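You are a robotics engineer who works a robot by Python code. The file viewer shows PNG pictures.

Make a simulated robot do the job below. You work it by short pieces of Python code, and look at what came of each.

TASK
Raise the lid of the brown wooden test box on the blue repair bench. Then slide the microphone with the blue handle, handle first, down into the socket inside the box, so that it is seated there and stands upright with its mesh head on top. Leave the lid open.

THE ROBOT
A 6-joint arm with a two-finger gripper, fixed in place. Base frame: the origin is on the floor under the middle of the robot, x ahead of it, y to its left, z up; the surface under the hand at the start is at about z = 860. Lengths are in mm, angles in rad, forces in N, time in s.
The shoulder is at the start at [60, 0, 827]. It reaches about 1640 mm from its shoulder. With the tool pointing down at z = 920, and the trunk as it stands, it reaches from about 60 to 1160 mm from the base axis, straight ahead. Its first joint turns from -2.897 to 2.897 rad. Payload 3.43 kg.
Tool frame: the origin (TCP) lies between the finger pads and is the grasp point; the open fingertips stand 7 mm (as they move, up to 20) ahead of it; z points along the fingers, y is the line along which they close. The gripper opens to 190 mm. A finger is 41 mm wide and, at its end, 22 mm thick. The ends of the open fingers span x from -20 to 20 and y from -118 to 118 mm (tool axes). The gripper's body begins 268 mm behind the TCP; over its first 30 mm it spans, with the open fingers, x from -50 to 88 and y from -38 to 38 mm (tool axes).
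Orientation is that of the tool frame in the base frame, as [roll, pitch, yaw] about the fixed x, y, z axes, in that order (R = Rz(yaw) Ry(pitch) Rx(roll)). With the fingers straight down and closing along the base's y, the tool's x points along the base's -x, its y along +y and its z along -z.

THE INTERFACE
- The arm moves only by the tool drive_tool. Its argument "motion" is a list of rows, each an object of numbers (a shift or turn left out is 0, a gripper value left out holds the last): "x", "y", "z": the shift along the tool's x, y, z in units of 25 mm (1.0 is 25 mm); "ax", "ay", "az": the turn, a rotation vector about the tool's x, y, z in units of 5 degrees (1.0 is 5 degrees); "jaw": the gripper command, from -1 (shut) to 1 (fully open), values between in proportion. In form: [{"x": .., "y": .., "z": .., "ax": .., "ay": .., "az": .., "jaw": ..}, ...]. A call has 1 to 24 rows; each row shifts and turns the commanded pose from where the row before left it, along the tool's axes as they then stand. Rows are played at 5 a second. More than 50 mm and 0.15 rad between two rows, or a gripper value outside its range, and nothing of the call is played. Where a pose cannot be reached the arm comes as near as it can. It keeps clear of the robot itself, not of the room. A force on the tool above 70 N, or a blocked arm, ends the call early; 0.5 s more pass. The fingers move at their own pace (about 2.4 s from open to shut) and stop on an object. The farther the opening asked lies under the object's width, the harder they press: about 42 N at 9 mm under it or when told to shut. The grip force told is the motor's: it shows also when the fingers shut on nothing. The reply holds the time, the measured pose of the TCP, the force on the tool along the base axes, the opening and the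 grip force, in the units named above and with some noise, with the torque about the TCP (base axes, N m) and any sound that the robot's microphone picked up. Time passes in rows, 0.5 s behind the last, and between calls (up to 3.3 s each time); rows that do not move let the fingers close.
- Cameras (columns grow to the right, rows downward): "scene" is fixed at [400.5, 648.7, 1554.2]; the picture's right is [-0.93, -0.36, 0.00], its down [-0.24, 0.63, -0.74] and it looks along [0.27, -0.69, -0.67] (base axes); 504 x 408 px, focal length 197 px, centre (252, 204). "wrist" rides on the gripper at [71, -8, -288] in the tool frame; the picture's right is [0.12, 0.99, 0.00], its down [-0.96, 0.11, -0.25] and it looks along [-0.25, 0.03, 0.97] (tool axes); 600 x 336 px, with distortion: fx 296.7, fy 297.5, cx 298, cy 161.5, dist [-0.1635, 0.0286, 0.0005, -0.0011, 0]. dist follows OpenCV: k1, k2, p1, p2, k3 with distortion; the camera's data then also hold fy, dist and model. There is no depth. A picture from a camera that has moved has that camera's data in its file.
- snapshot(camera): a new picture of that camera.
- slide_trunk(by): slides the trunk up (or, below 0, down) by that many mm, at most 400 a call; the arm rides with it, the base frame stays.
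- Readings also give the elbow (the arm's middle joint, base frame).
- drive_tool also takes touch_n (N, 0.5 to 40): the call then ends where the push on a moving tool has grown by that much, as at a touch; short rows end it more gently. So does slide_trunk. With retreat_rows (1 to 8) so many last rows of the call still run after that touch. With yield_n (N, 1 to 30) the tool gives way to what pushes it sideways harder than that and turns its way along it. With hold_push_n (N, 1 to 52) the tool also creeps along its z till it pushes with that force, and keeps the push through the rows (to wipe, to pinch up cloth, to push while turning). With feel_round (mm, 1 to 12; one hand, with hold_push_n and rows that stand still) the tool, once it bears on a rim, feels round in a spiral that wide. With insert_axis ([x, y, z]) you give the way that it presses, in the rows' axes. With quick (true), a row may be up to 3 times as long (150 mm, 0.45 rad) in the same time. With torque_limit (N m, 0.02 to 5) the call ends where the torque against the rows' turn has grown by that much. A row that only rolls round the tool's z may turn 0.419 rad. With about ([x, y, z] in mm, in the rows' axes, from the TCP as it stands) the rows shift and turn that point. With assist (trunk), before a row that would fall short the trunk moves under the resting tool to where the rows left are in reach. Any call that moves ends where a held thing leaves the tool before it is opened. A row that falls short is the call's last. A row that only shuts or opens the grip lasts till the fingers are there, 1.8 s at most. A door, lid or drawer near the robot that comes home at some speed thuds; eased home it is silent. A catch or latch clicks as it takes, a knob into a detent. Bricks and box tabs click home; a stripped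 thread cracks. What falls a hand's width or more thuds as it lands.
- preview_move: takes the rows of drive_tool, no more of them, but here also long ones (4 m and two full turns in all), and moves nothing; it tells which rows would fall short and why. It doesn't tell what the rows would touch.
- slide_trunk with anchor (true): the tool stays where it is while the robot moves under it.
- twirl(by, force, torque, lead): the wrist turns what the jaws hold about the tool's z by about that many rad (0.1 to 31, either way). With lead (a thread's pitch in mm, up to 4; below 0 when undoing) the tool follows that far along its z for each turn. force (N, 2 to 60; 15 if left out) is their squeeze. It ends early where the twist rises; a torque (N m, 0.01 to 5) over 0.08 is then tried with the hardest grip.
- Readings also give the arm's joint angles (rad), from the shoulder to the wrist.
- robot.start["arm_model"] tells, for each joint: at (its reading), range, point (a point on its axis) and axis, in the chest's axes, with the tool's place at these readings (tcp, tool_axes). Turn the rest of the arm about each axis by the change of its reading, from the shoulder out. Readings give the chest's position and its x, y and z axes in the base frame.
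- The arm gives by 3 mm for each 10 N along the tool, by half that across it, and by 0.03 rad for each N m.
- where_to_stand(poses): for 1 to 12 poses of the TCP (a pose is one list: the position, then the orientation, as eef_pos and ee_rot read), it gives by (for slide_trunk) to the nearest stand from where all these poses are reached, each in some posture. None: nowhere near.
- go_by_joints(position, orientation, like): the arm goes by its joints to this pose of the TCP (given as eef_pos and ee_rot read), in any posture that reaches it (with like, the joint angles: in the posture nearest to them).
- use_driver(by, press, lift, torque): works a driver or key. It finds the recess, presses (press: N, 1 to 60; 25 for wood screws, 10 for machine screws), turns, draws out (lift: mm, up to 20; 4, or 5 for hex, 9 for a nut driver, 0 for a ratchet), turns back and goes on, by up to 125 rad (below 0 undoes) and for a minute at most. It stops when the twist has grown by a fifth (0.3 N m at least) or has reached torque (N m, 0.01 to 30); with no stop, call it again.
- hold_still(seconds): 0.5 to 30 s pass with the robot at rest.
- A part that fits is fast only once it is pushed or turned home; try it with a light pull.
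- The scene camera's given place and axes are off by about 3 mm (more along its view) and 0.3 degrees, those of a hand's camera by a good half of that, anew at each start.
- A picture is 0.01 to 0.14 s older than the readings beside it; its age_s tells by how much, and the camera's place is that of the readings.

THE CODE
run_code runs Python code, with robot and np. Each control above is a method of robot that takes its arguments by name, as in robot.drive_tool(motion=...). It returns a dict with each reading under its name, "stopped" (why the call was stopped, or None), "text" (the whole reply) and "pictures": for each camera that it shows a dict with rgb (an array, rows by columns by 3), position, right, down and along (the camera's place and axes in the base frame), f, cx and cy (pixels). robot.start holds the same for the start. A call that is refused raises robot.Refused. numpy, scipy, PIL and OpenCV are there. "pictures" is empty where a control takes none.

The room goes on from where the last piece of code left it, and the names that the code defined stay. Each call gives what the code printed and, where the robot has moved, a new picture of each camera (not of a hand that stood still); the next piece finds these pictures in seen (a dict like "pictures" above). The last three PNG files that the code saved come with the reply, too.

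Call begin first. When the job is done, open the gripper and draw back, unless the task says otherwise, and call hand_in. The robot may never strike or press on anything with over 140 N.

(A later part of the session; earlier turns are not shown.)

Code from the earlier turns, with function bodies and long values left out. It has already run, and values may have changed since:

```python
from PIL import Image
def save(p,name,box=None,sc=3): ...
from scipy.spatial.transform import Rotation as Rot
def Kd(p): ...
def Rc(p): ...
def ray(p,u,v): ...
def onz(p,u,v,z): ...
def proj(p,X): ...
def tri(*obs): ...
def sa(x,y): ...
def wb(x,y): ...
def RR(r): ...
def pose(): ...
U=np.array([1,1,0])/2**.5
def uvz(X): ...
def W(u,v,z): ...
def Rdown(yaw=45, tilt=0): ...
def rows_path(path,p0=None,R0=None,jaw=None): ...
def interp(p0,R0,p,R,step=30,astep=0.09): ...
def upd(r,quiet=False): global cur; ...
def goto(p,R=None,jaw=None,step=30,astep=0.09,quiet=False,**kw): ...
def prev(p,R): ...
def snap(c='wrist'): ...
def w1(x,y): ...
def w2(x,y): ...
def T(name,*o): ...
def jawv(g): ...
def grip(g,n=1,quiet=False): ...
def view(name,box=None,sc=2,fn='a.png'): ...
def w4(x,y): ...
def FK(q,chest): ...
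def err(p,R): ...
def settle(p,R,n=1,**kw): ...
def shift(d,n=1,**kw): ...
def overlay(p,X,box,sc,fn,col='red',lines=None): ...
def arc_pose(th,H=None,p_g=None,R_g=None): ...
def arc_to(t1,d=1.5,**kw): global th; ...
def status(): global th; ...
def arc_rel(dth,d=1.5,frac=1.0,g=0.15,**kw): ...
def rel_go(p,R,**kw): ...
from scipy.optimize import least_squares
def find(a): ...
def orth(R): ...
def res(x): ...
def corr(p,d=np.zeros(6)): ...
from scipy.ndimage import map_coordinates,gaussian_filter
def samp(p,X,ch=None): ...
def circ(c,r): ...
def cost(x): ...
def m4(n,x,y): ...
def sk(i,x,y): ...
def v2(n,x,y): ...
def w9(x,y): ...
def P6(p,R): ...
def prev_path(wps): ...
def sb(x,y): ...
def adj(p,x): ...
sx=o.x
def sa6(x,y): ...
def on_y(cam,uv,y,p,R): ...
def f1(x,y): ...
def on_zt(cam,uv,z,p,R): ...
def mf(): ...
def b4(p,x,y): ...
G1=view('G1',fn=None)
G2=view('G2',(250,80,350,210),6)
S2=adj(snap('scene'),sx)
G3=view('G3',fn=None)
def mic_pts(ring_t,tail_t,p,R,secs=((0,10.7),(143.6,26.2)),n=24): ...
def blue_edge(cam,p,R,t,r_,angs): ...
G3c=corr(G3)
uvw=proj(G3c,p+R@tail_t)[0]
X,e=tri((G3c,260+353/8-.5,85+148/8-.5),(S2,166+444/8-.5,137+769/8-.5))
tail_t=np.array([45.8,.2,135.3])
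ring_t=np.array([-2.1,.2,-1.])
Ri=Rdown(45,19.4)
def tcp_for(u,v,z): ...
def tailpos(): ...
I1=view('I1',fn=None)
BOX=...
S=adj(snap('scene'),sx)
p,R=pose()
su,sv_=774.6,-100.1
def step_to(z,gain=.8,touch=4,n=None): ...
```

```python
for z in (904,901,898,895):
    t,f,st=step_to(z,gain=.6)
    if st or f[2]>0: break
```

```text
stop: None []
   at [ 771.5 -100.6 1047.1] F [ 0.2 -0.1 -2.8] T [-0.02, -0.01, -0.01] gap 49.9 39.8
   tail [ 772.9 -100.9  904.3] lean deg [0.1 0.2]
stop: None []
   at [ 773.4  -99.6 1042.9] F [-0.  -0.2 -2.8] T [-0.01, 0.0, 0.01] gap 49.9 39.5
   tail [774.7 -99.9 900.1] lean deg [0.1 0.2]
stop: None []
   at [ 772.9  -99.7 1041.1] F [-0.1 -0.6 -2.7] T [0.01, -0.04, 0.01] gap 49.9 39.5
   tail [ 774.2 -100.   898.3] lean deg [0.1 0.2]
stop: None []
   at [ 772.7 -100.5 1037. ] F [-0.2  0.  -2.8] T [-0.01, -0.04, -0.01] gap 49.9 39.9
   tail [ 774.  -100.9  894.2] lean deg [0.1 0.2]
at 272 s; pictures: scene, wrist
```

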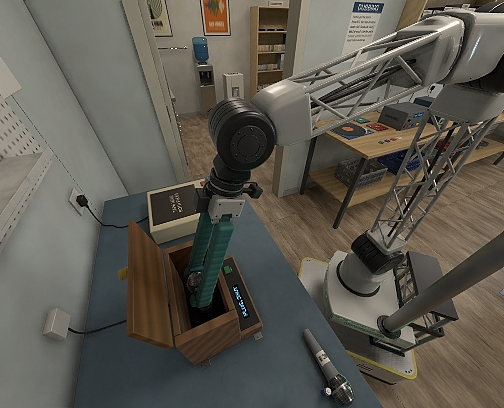

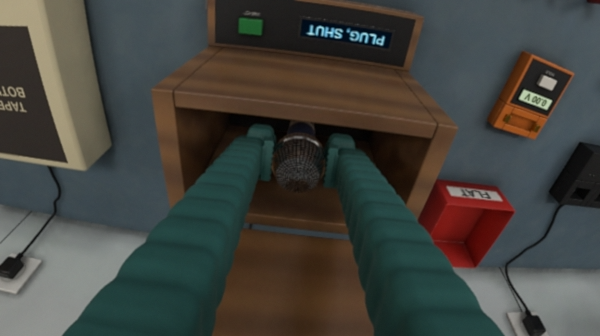

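```python
for z in (891,888,885,882,879,876,873,870,867):
    t,f,st=step_to(z,gain=.4,touch=6)
    if st or f[2]>1: break
I2=view('I2',(180,0,440,220),4)
```

```text
stop: None []
   at [ 772.3 -100.  1034.6] F [-0.2 -0.2 -2.9] T [0.01, -0.01, -0.02] gap 49.9 39.6
   tail [ 773.7 -100.1  891.8] lean deg [0.1 0.1]
stop: None []
   at [ 774.1  -99.5 1031.9] F [-0.3 -0.3 -2.8] T [-0.08, 0.01, -0.02] gap 49.9 40.2
   tail [ 775.6 -100.   889.1] lean deg [0.1 0.3]
stop: None []
   at [ 773.3  -99.3 1026.8] F [-0.7 -0.7 -2.7] T [-0.06, 0.05, 0.01] gap 49.9 39.6
   tail [ 774.5 -100.1  884. ] lean deg [0.2 0.4]
stop: None []
   at [ 774.4  -99.8 1025.5] F [-0.3 -0.4 -2.7] T [-0.11, 0.06, 0.01] gap 49.9 40.0
   tail [ 775.6 -100.6  882.7] lean deg [0.2 0.4]
stop: None []
   at [ 773.4  -98.9 1021.6] F [-1.  -1.2 -2.4] T [-0.19, 0.15, -0.03] gap 49.9 40.0
   tail [774.7 -99.5 878.8] lean deg [0.1 0.3]
stop: stopped in row 1: the force on the tool changed by as much a []
   at [ 773.2  -98.4 1022.1] F [-1.3 -1.3 -2.5] T [-0.27, 0.18, -0.01] gap 49.9 39.9
   tail [774.1 -99.3 879.3] lean deg [0.3 0.4]
at 280 s; pictures: scene, wrist, a.png
```

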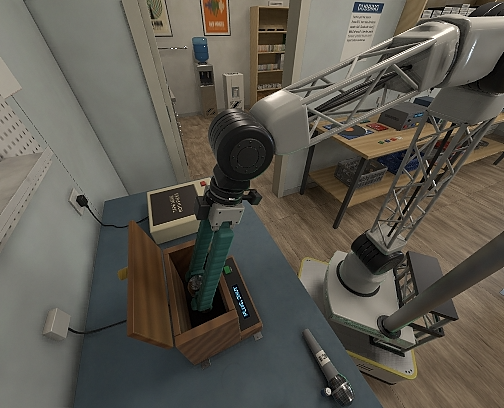

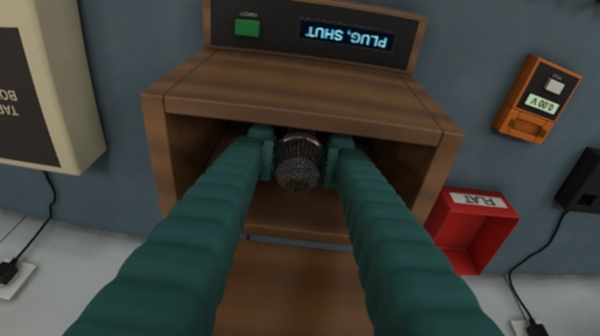

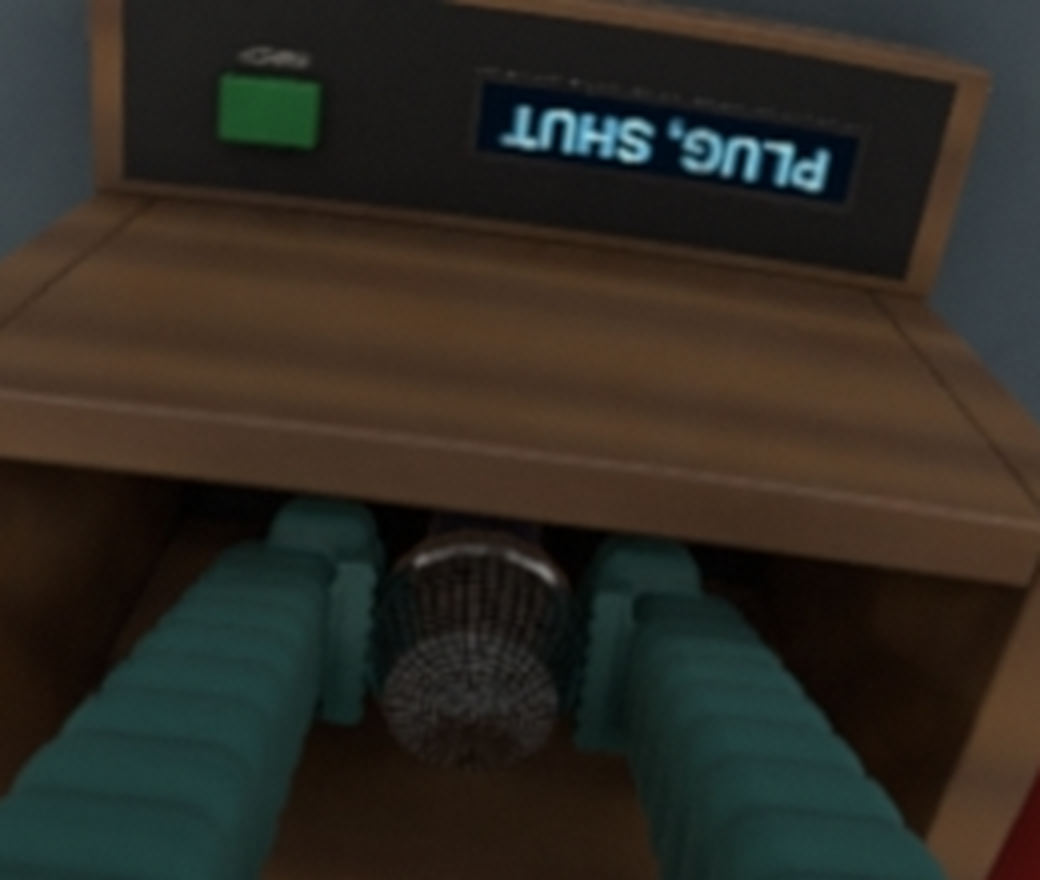

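```python
shift((-1,-1.2,0)); mf(); tailpos()
for i in range(5):
    shift((0,0,-1.2)); f=mf(); tailpos()
    if f[2]>11: break
```

```text
t 281.0 uvz [ 772.7  -99.1 1021.8] F(uvz) [ 0.1  0.6 -2.5] T [0.01, 0.08, 0.0] gap 49.9 39.4 stop None
    joint angles: [-0.688, 0.065, 0.0, 1.82, 0.042, 0.92, -0.12]
    joints allow a turn about the tool's z of: [3.142, -2.793]
   at [ 772.3  -98.7 1021.8] F [ 0.3 -0.6 -0.5] T [-0.06, -0.07, -0.03] gap 49.9 39.8
   tail [774.4 -99.  879. ] lean deg [-0.2  0.2]
t 281.8 uvz [ 772.3  -98.7 1021.8] F(uvz) [0.7 0.4 0.6] T [-0.05, -0.08, -0.02] gap 49.9 40.0 stop None
    joint angles: [-0.689, 0.063, 0.0, 1.824, 0.038, 0.916, -0.117]
    joints allow a turn about the tool's z of: [3.142, -2.793]
   at [ 772.2  -98.8 1021.8] F [ 0.7 -0.3 -0.1] T [-0.03, -0.1, -0.01] gap 49.9 40.0
   tail [774.3 -99.1 879. ] lean deg [-0.2  0.2]
t 282.7 uvz [ 772.2  -98.8 1021.8] F(uvz) [ 1.1 -0.4  3.7] T [-0.07, -0.04, 0.02] gap 49.9 39.9 stop None
    joint angles: [-0.689, 0.063, 0.0, 1.824, 0.038, 0.916, -0.117]
    joints allow a turn about the tool's z of: [3.142, -2.793]
   at [ 772.4  -98.8 1021.8] F [ 0.9 -0.4  3.6] T [-0.07, -0.01, -0.03] gap 49.9 39.8
   tail [774.5 -98.8 879. ] lean deg [-0.2  0.1]
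t 283.8 uvz [ 771.6 -100.8 1021.2] F(uvz) [ 0.7 -0.1  5.6] T [0.1, -0.08, 0.0] gap 49.9 39.1 stop None
    joint angles: [-0.686, 0.063, 0.0, 1.824, 0.045, 0.916, -0.124]
    joints allow a turn about the tool's z of: [3.142, -2.793]
   at [ 771.7 -100.7 1021.2] F [0.9 0.5 5.6] T [0.02, -0.04, -0.01] gap 49.9 39.6
   tail [ 773.7 -100.3  878.4] lean deg [-0.1 -0.1]
t 284.8 uvz [ 771.6 -100.8 1021.2] F(uvz) [0.9 0.5 8.8] T [0.1, -0.07, -0.01] gap 49.9 39.6 stop None
    joint angles: [-0.686, 0.063, 0.0, 1.824, 0.045, 0.916, -0.124]
    joints allow a turn about the tool's z of: [3.142, -2.793]
   at [ 771.6 -101.  1021.2] F [0.7 1.3 7.9] T [0.09, -0.06, 0.01] gap 49.9 40.4
   tail [ 774.  -100.4  878.4] lean deg [-0.3 -0.1]
t 285.7 uvz [ 771.6 -100.8 1021.2] F(uvz) [ 1.9  1.1 10.1] T [0.01, -0.02, 0.02] gap 49.9 40.0 stop None
    joint angles: [-0.686, 0.063, 0.0, 1.824, 0.045, 0.915, -0.122]
    joints allow a turn about the tool's z of: [3.142, -2.793]
   at [ 771.7 -100.6 1021.2] F [ 1.   0.6 10.2] T [0.02, -0.02, 0.02] gap 49.9 39.2
   tail [ 773.6 -100.3  878.4] lean deg [-0.1 -0. ]
at 286 s; pictures: scene, wrist
```

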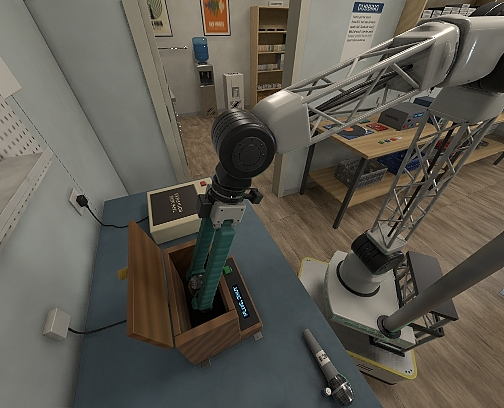

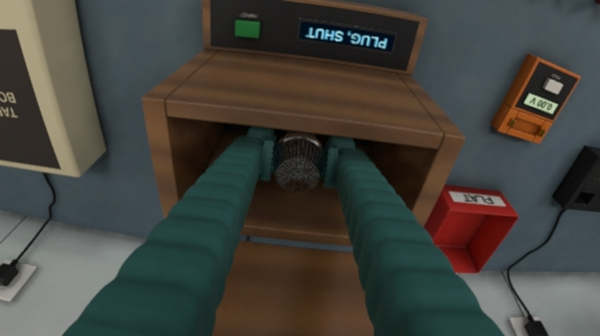

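```python
for i in range(3):
    shift((0,0,-1.6)); f=mf(); tailpos()
    if f[2]>19: break
for i in range(6):
    shift((0,0,min(3,max(.6,(f[2]-1)*.4)))); f=mf()
    if f[2]<2.5: break
tailpos()
grip(58,3); mf()
grip(80,4); mf()
I3=view('I3',(180,0,440,220),4)
S=adj(snap('scene'),sx); save(S,'b.png',(160,240,260,340),8)
```

```text
t 286.8 uvz [ 771.7 -100.4 1021.2] F(uvz) [ 0.6  0.  14.8] T [-0.07, 0.08, 0.0] gap 49.9 39.3 stop None
    joint angles: [-0.688, 0.065, 0.0, 1.824, 0.04, 0.916, -0.117]
    joints allow a turn about the tool's z of: [3.142, -2.793]
   at [ 771.7 -100.4 1021.2] F [ 0.4  0.3 15.2] T [-0.02, 0.06, -0.01] gap 49.9 40.0
   tail [ 773.7 -100.4  878.4] lean deg [-0.1  0.1]
t 287.8 uvz [ 771.7 -100.3 1021.2] F(uvz) [ 0.4  1.  17.9] T [-0.08, 0.08, 0.04] gap 49.9 39.7 stop None
    joint angles: [-0.689, 0.063, 0.0, 1.824, 0.04, 0.916, -0.117]
    joints allow a turn about the tool's z of: [3.142, -2.793]
   at [ 771.7 -100.3 1021.2] F [ 0.7  0.4 17.1] T [-0.01, 0.1, -0.01] gap 49.9 40.1
   tail [ 773.8 -100.5  878.4] lean deg [-0.2  0.2]
t 288.8 uvz [ 771.5 -100.8 1021.2] F(uvz) [-0.1  1.3 22.2] T [0.05, 0.02, -0.01] gap 49.9 39.7 stop None
    joint angles: [-0.686, 0.063, 0.0, 1.826, 0.045, 0.913, -0.124]
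    joints allow a turn about the tool's z of: [3.142, -2.793]
   at [ 771.5 -100.7 1021.2] F [ 1.1  0.7 21.4] T [0.02, 0.06, 0.0] gap 49.9 39.9
   tail [ 773.7 -100.1  878.4] lean deg [-0.2 -0.1]
t 289.8 uvz [ 771.3 -101.  1021.2] F(uvz) [ 1.   1.3 16. ] T [0.17, -0.01, 0.02] gap 49.9 39.3 stop None
    joint angles: [-0.684, 0.063, 0.0, 1.826, 0.049, 0.913, -0.126]
    joints allow a turn about the tool's z of: [3.142, -2.793]
   at [ 771.3 -101.  1021.2] F [ 0.8  1.4 16.7] T [0.06, 0.01, -0.05] gap 49.9 39.6
t 291.1 uvz [ 771.7 -100.6 1021.2] F(uvz) [1.1 0.2 6.1] T [0.0, -0.06, -0.01] gap 49.9 39.9 stop None
    joint angles: [-0.688, 0.063, 0.0, 1.824, 0.042, 0.916, -0.119]
    joints allow a turn about the tool's z of: [3.142, -2.793]
   at [ 771.5 -100.9 1021.2] F [1.  0.9 7. ] T [0.08, -0.04, 0.0] gap 49.9 40.0
t 292.0 uvz [ 771.7 -100.6 1021.2] F(uvz) [1.8 0.8 1.5] T [-0.06, -0.07, -0.05] gap 49.9 39.4 stop None
    joint angles: [-0.688, 0.063, 0.0, 1.824, 0.042, 0.918, -0.119]
    joints allow a turn about the tool's z of: [3.142, -2.793]
   at [ 771.7 -100.7 1021.2] F [0.5 0.2 2.5] T [0.01, -0.06, -0.02] gap 49.9 39.3
t 293.0 uvz [ 771.5 -100.5 1021.2] F(uvz) [ 1.6  0.1 -0.2] T [-0.12, -0.15, -0.04] gap 49.9 40.1 stop None
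    joint angles: [-0.688, 0.063, 0.0, 1.826, 0.042, 0.916, -0.119]
    joints allow a turn about the tool's z of: [3.142, -2.793]
   at [ 771.5 -100.3 1021.2] F [ 1.  -0.4 -0.1] T [-0.06, -0.11, 0.04] gap 49.9 39.9
   tail [ 773.5 -100.2  878.4] lean deg [-0.1  0. ]
t 295.0 uvz [ 771.5  -99.4 1020.5] F(uvz) [ 0.2 -0.1 -0.1] T [-0.0, 0.01, 0.0] gap 58.1 0.0 stop None
    mean force: [0.22, -0.05, 0.63]
    joint angles: [-0.689, 0.063, 0.0, 1.826, 0.038, 0.913, -0.117]
    joints allow a turn about the tool's z of: [3.142, -2.793]
   at [ 771.5  -99.4 1020.5] F [-0.4 -0.   0.1] T [-0.01, -0.01, -0.01] gap 58.1 0.0
t 297.4 uvz [ 771.6  -99.3 1020.4] F(uvz) [-1.1 -1.1 -0.2] T [0.01, 0.03, -0.05] gap 79.8 0.0 stop None
    mean force: [-0.05, 0.12, -0.1]
    joint angles: [-0.689, 0.063, 0.0, 1.826, 0.038, 0.913, -0.117]
    joints allow a turn about the tool's z of: [3.142, -2.793]
   at [ 771.6  -99.3 1020.3] F [-0.3 -0.3  0. ] T [0.01, -0.03, 0.0] gap 79.8 0.0
at 298 s; pictures: scene, wrist, a.png, b.png
```

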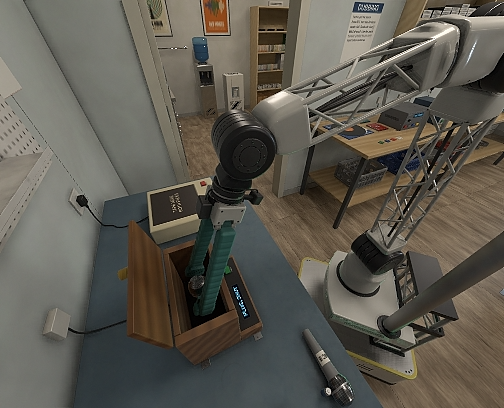

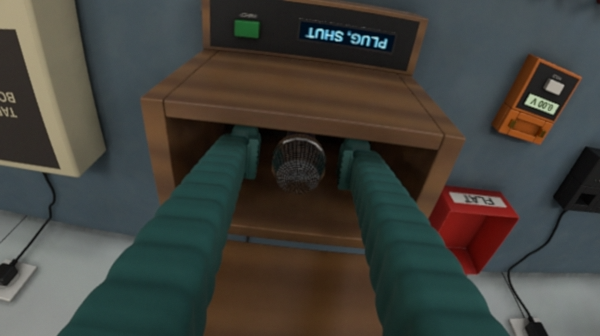

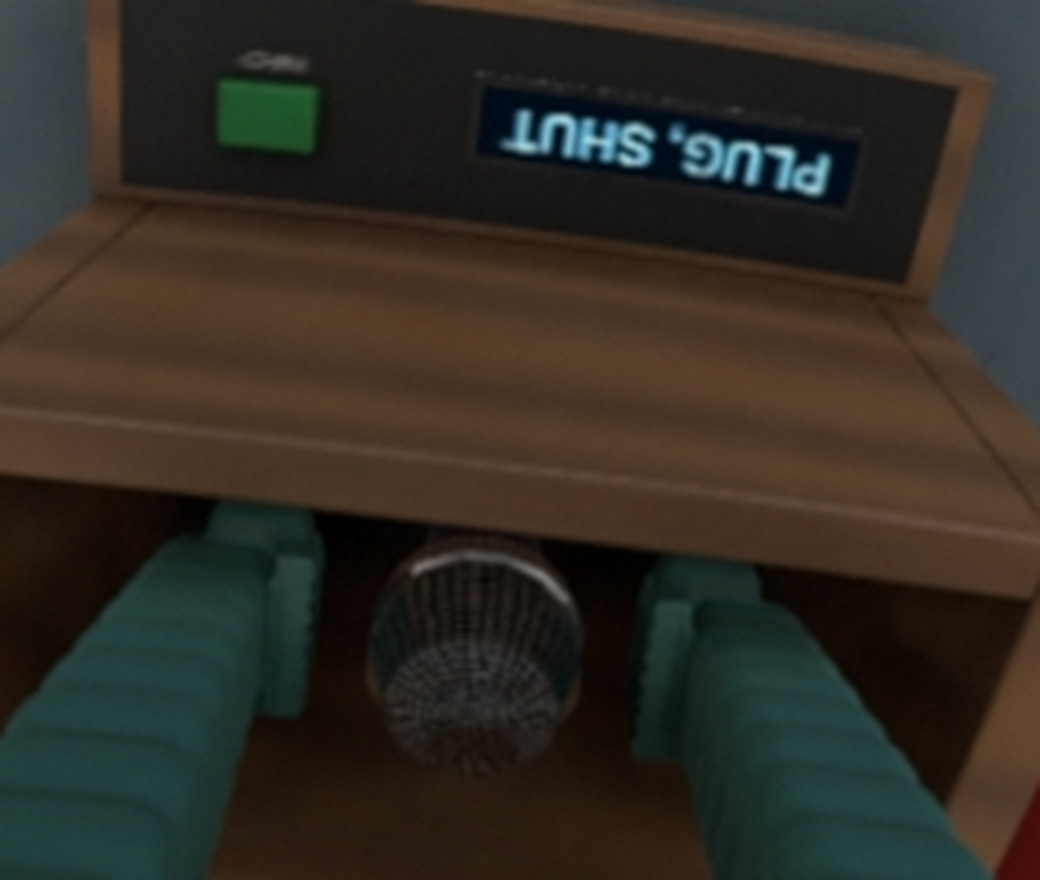

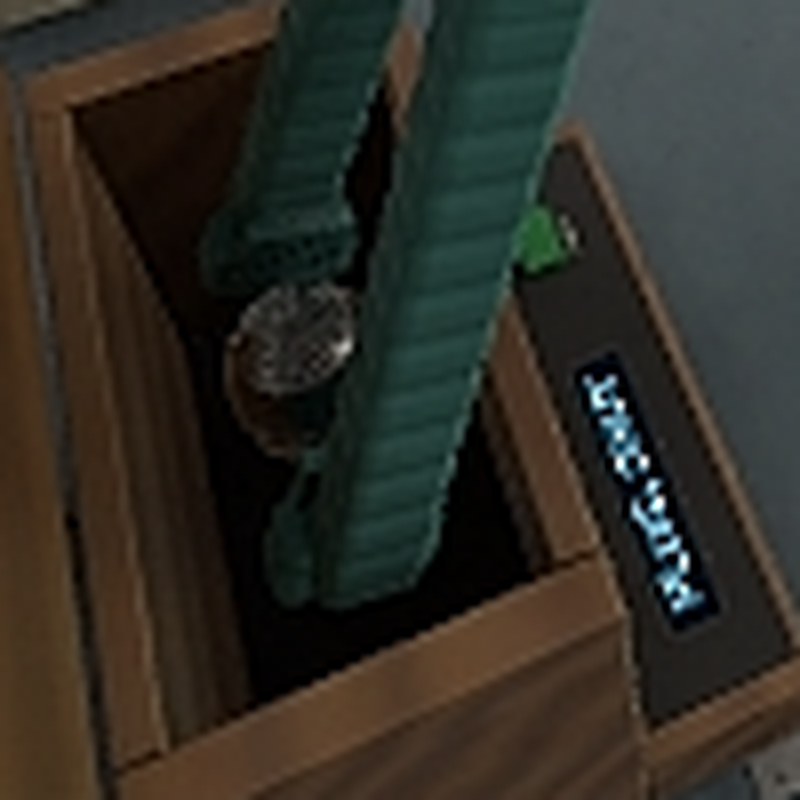

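```python
shift((0,0,120),10,touch_n=4); mf()
rel_go(W(790,-100,1150),Rdown(45,0),step=15,astep=.05,touch_n=6,jaw=jawv(130))
E1=view('E1',fn=None)
rel_go(W(790,-180,1150),Rot.from_rotvec(U*np.radians(16)).as_matrix()@Rdown(45,0),step=15,astep=.05,touch_n=6)
E2=view('E2',fn=None)
rel_go(W(600,-130,1250),Rdown(45,15),step=20,jaw=1)
upd(robot.hold_still(seconds=3))
ims=[]
for E in (E1,E2):
    q=corr(E); q['rgb']=np.clip(q['rgb'].astype(float)*2,0,255).astype(np.uint8)
    uv=proj(q,W(774.6,-100.1,980))[0]
    overlay(q,np.vstack([circ([774.6,-100.1,903],21.3)[::4],circ([774.6,-100.1,1022],26.2)[::4]]),(int(uv[0])-50,int(uv[1])-50,int(uv[0])+50,int(uv[1])+50),6,'a.png'); ims.append(np.array(Image.open('a.png')))
Image.fromarray(np.hstack(ims)).save('a.png')
S=adj(snap('scene'),sx); q=dict(S); q['rgb']=np.clip(q['rgb'].astype(float)*1.8,0,255).astype(np.uint8); save(q,'b.png',(110,200,370,408),4)
E3=view('E3',None,2,'c.png')
```

```text
t 303.2 uvz [ 769.3  -99.9 1139.6] F(uvz) [ 0.8 -0.1  0.5] T [0.01, 0.01, 0.01] gap 79.8 0.1 stop None
    joint angles: [-0.689, 0.042, 0.0, 1.616, 0.033, 1.145, -0.108]
    joints allow a turn about the tool's z of: [2.967, -2.793]
   at [ 769.5 -100.1 1139.3] F [0.1 0.2 0.3] T [0.02, 0.01, 0.02] gap 79.8 0.0
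[ 792.7  -99.1 1150.4] None
[ 790.5 -182.  1151.7] None
[ 599.7 -129.2 1248. ] None
t 317.3 uvz [ 599.7 -129.2 1248. ] F(uvz) [ 0.4 -0.5 -0.2] T [-0.02, 0.01, -0.01] gap 190.3 0.1 stop None
    mean force: [0.09, 0.14, -0.03]
    joint angles: [-0.59, -0.124, 0.0, 1.557, 0.054, 1.456, -0.199]
at 317 s; pictures: scene, wrist, a.png, b.png, c.png
```

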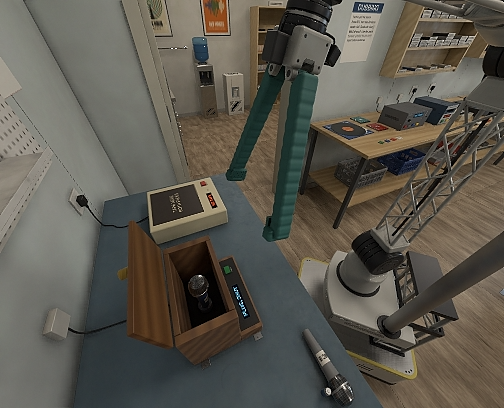

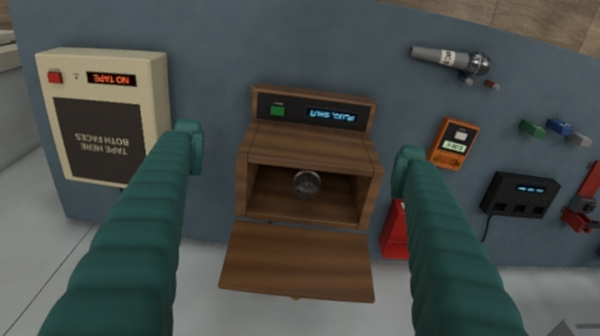

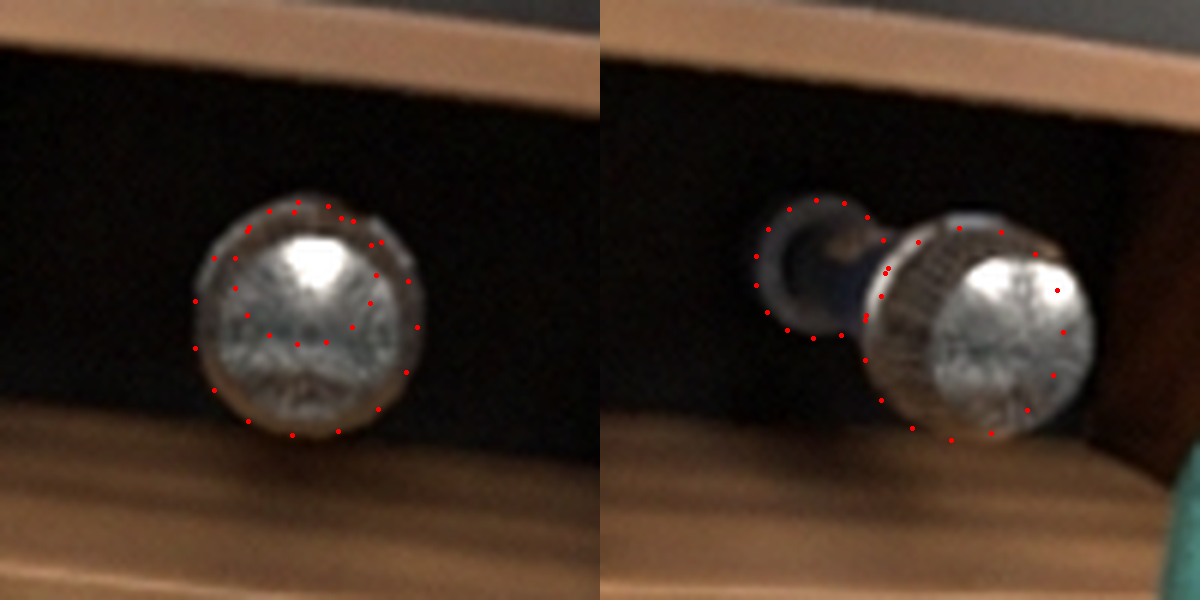

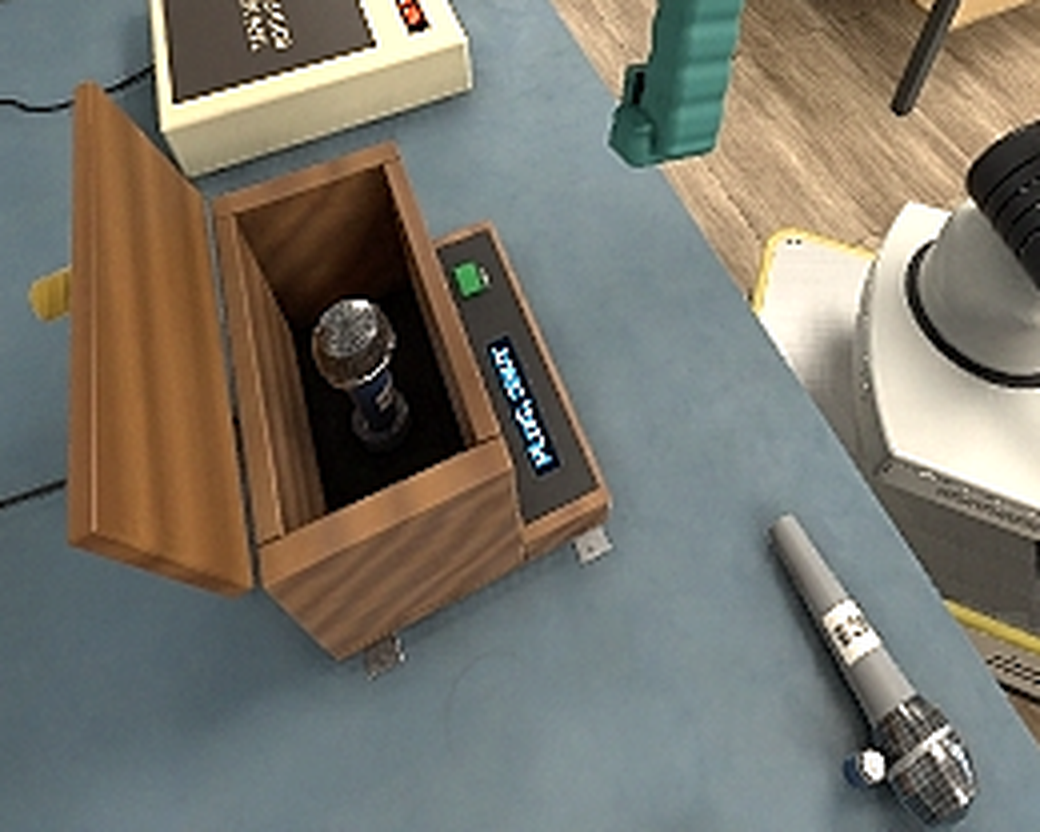

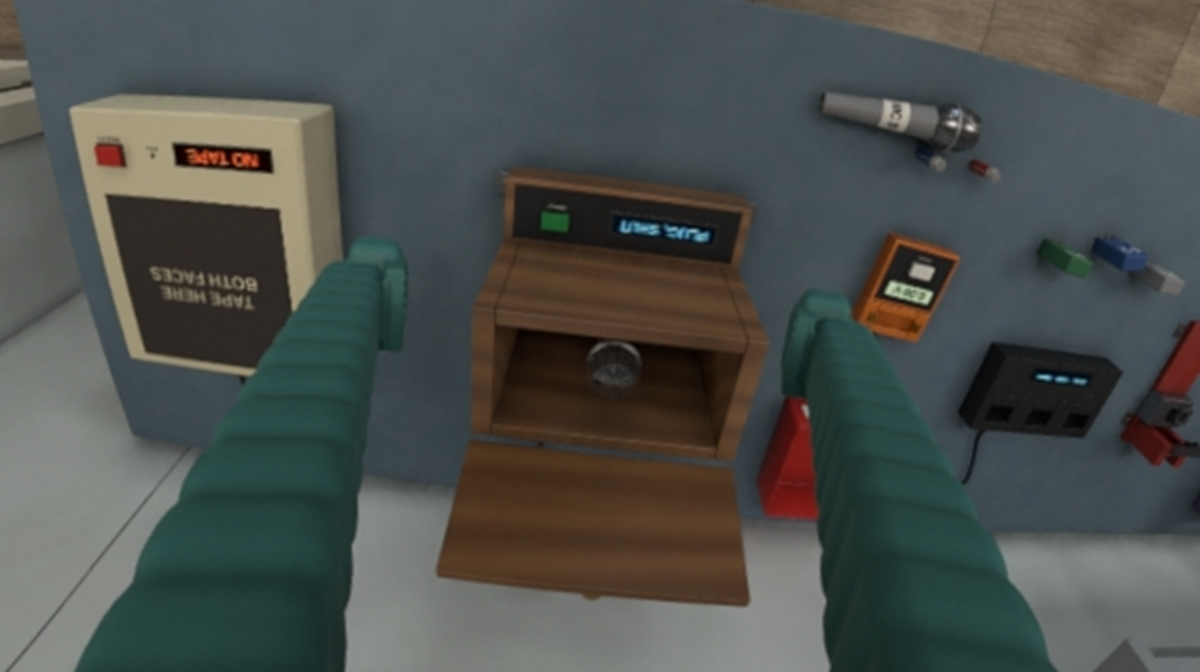

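Request:
hand_in()

```text
Handed in.
```

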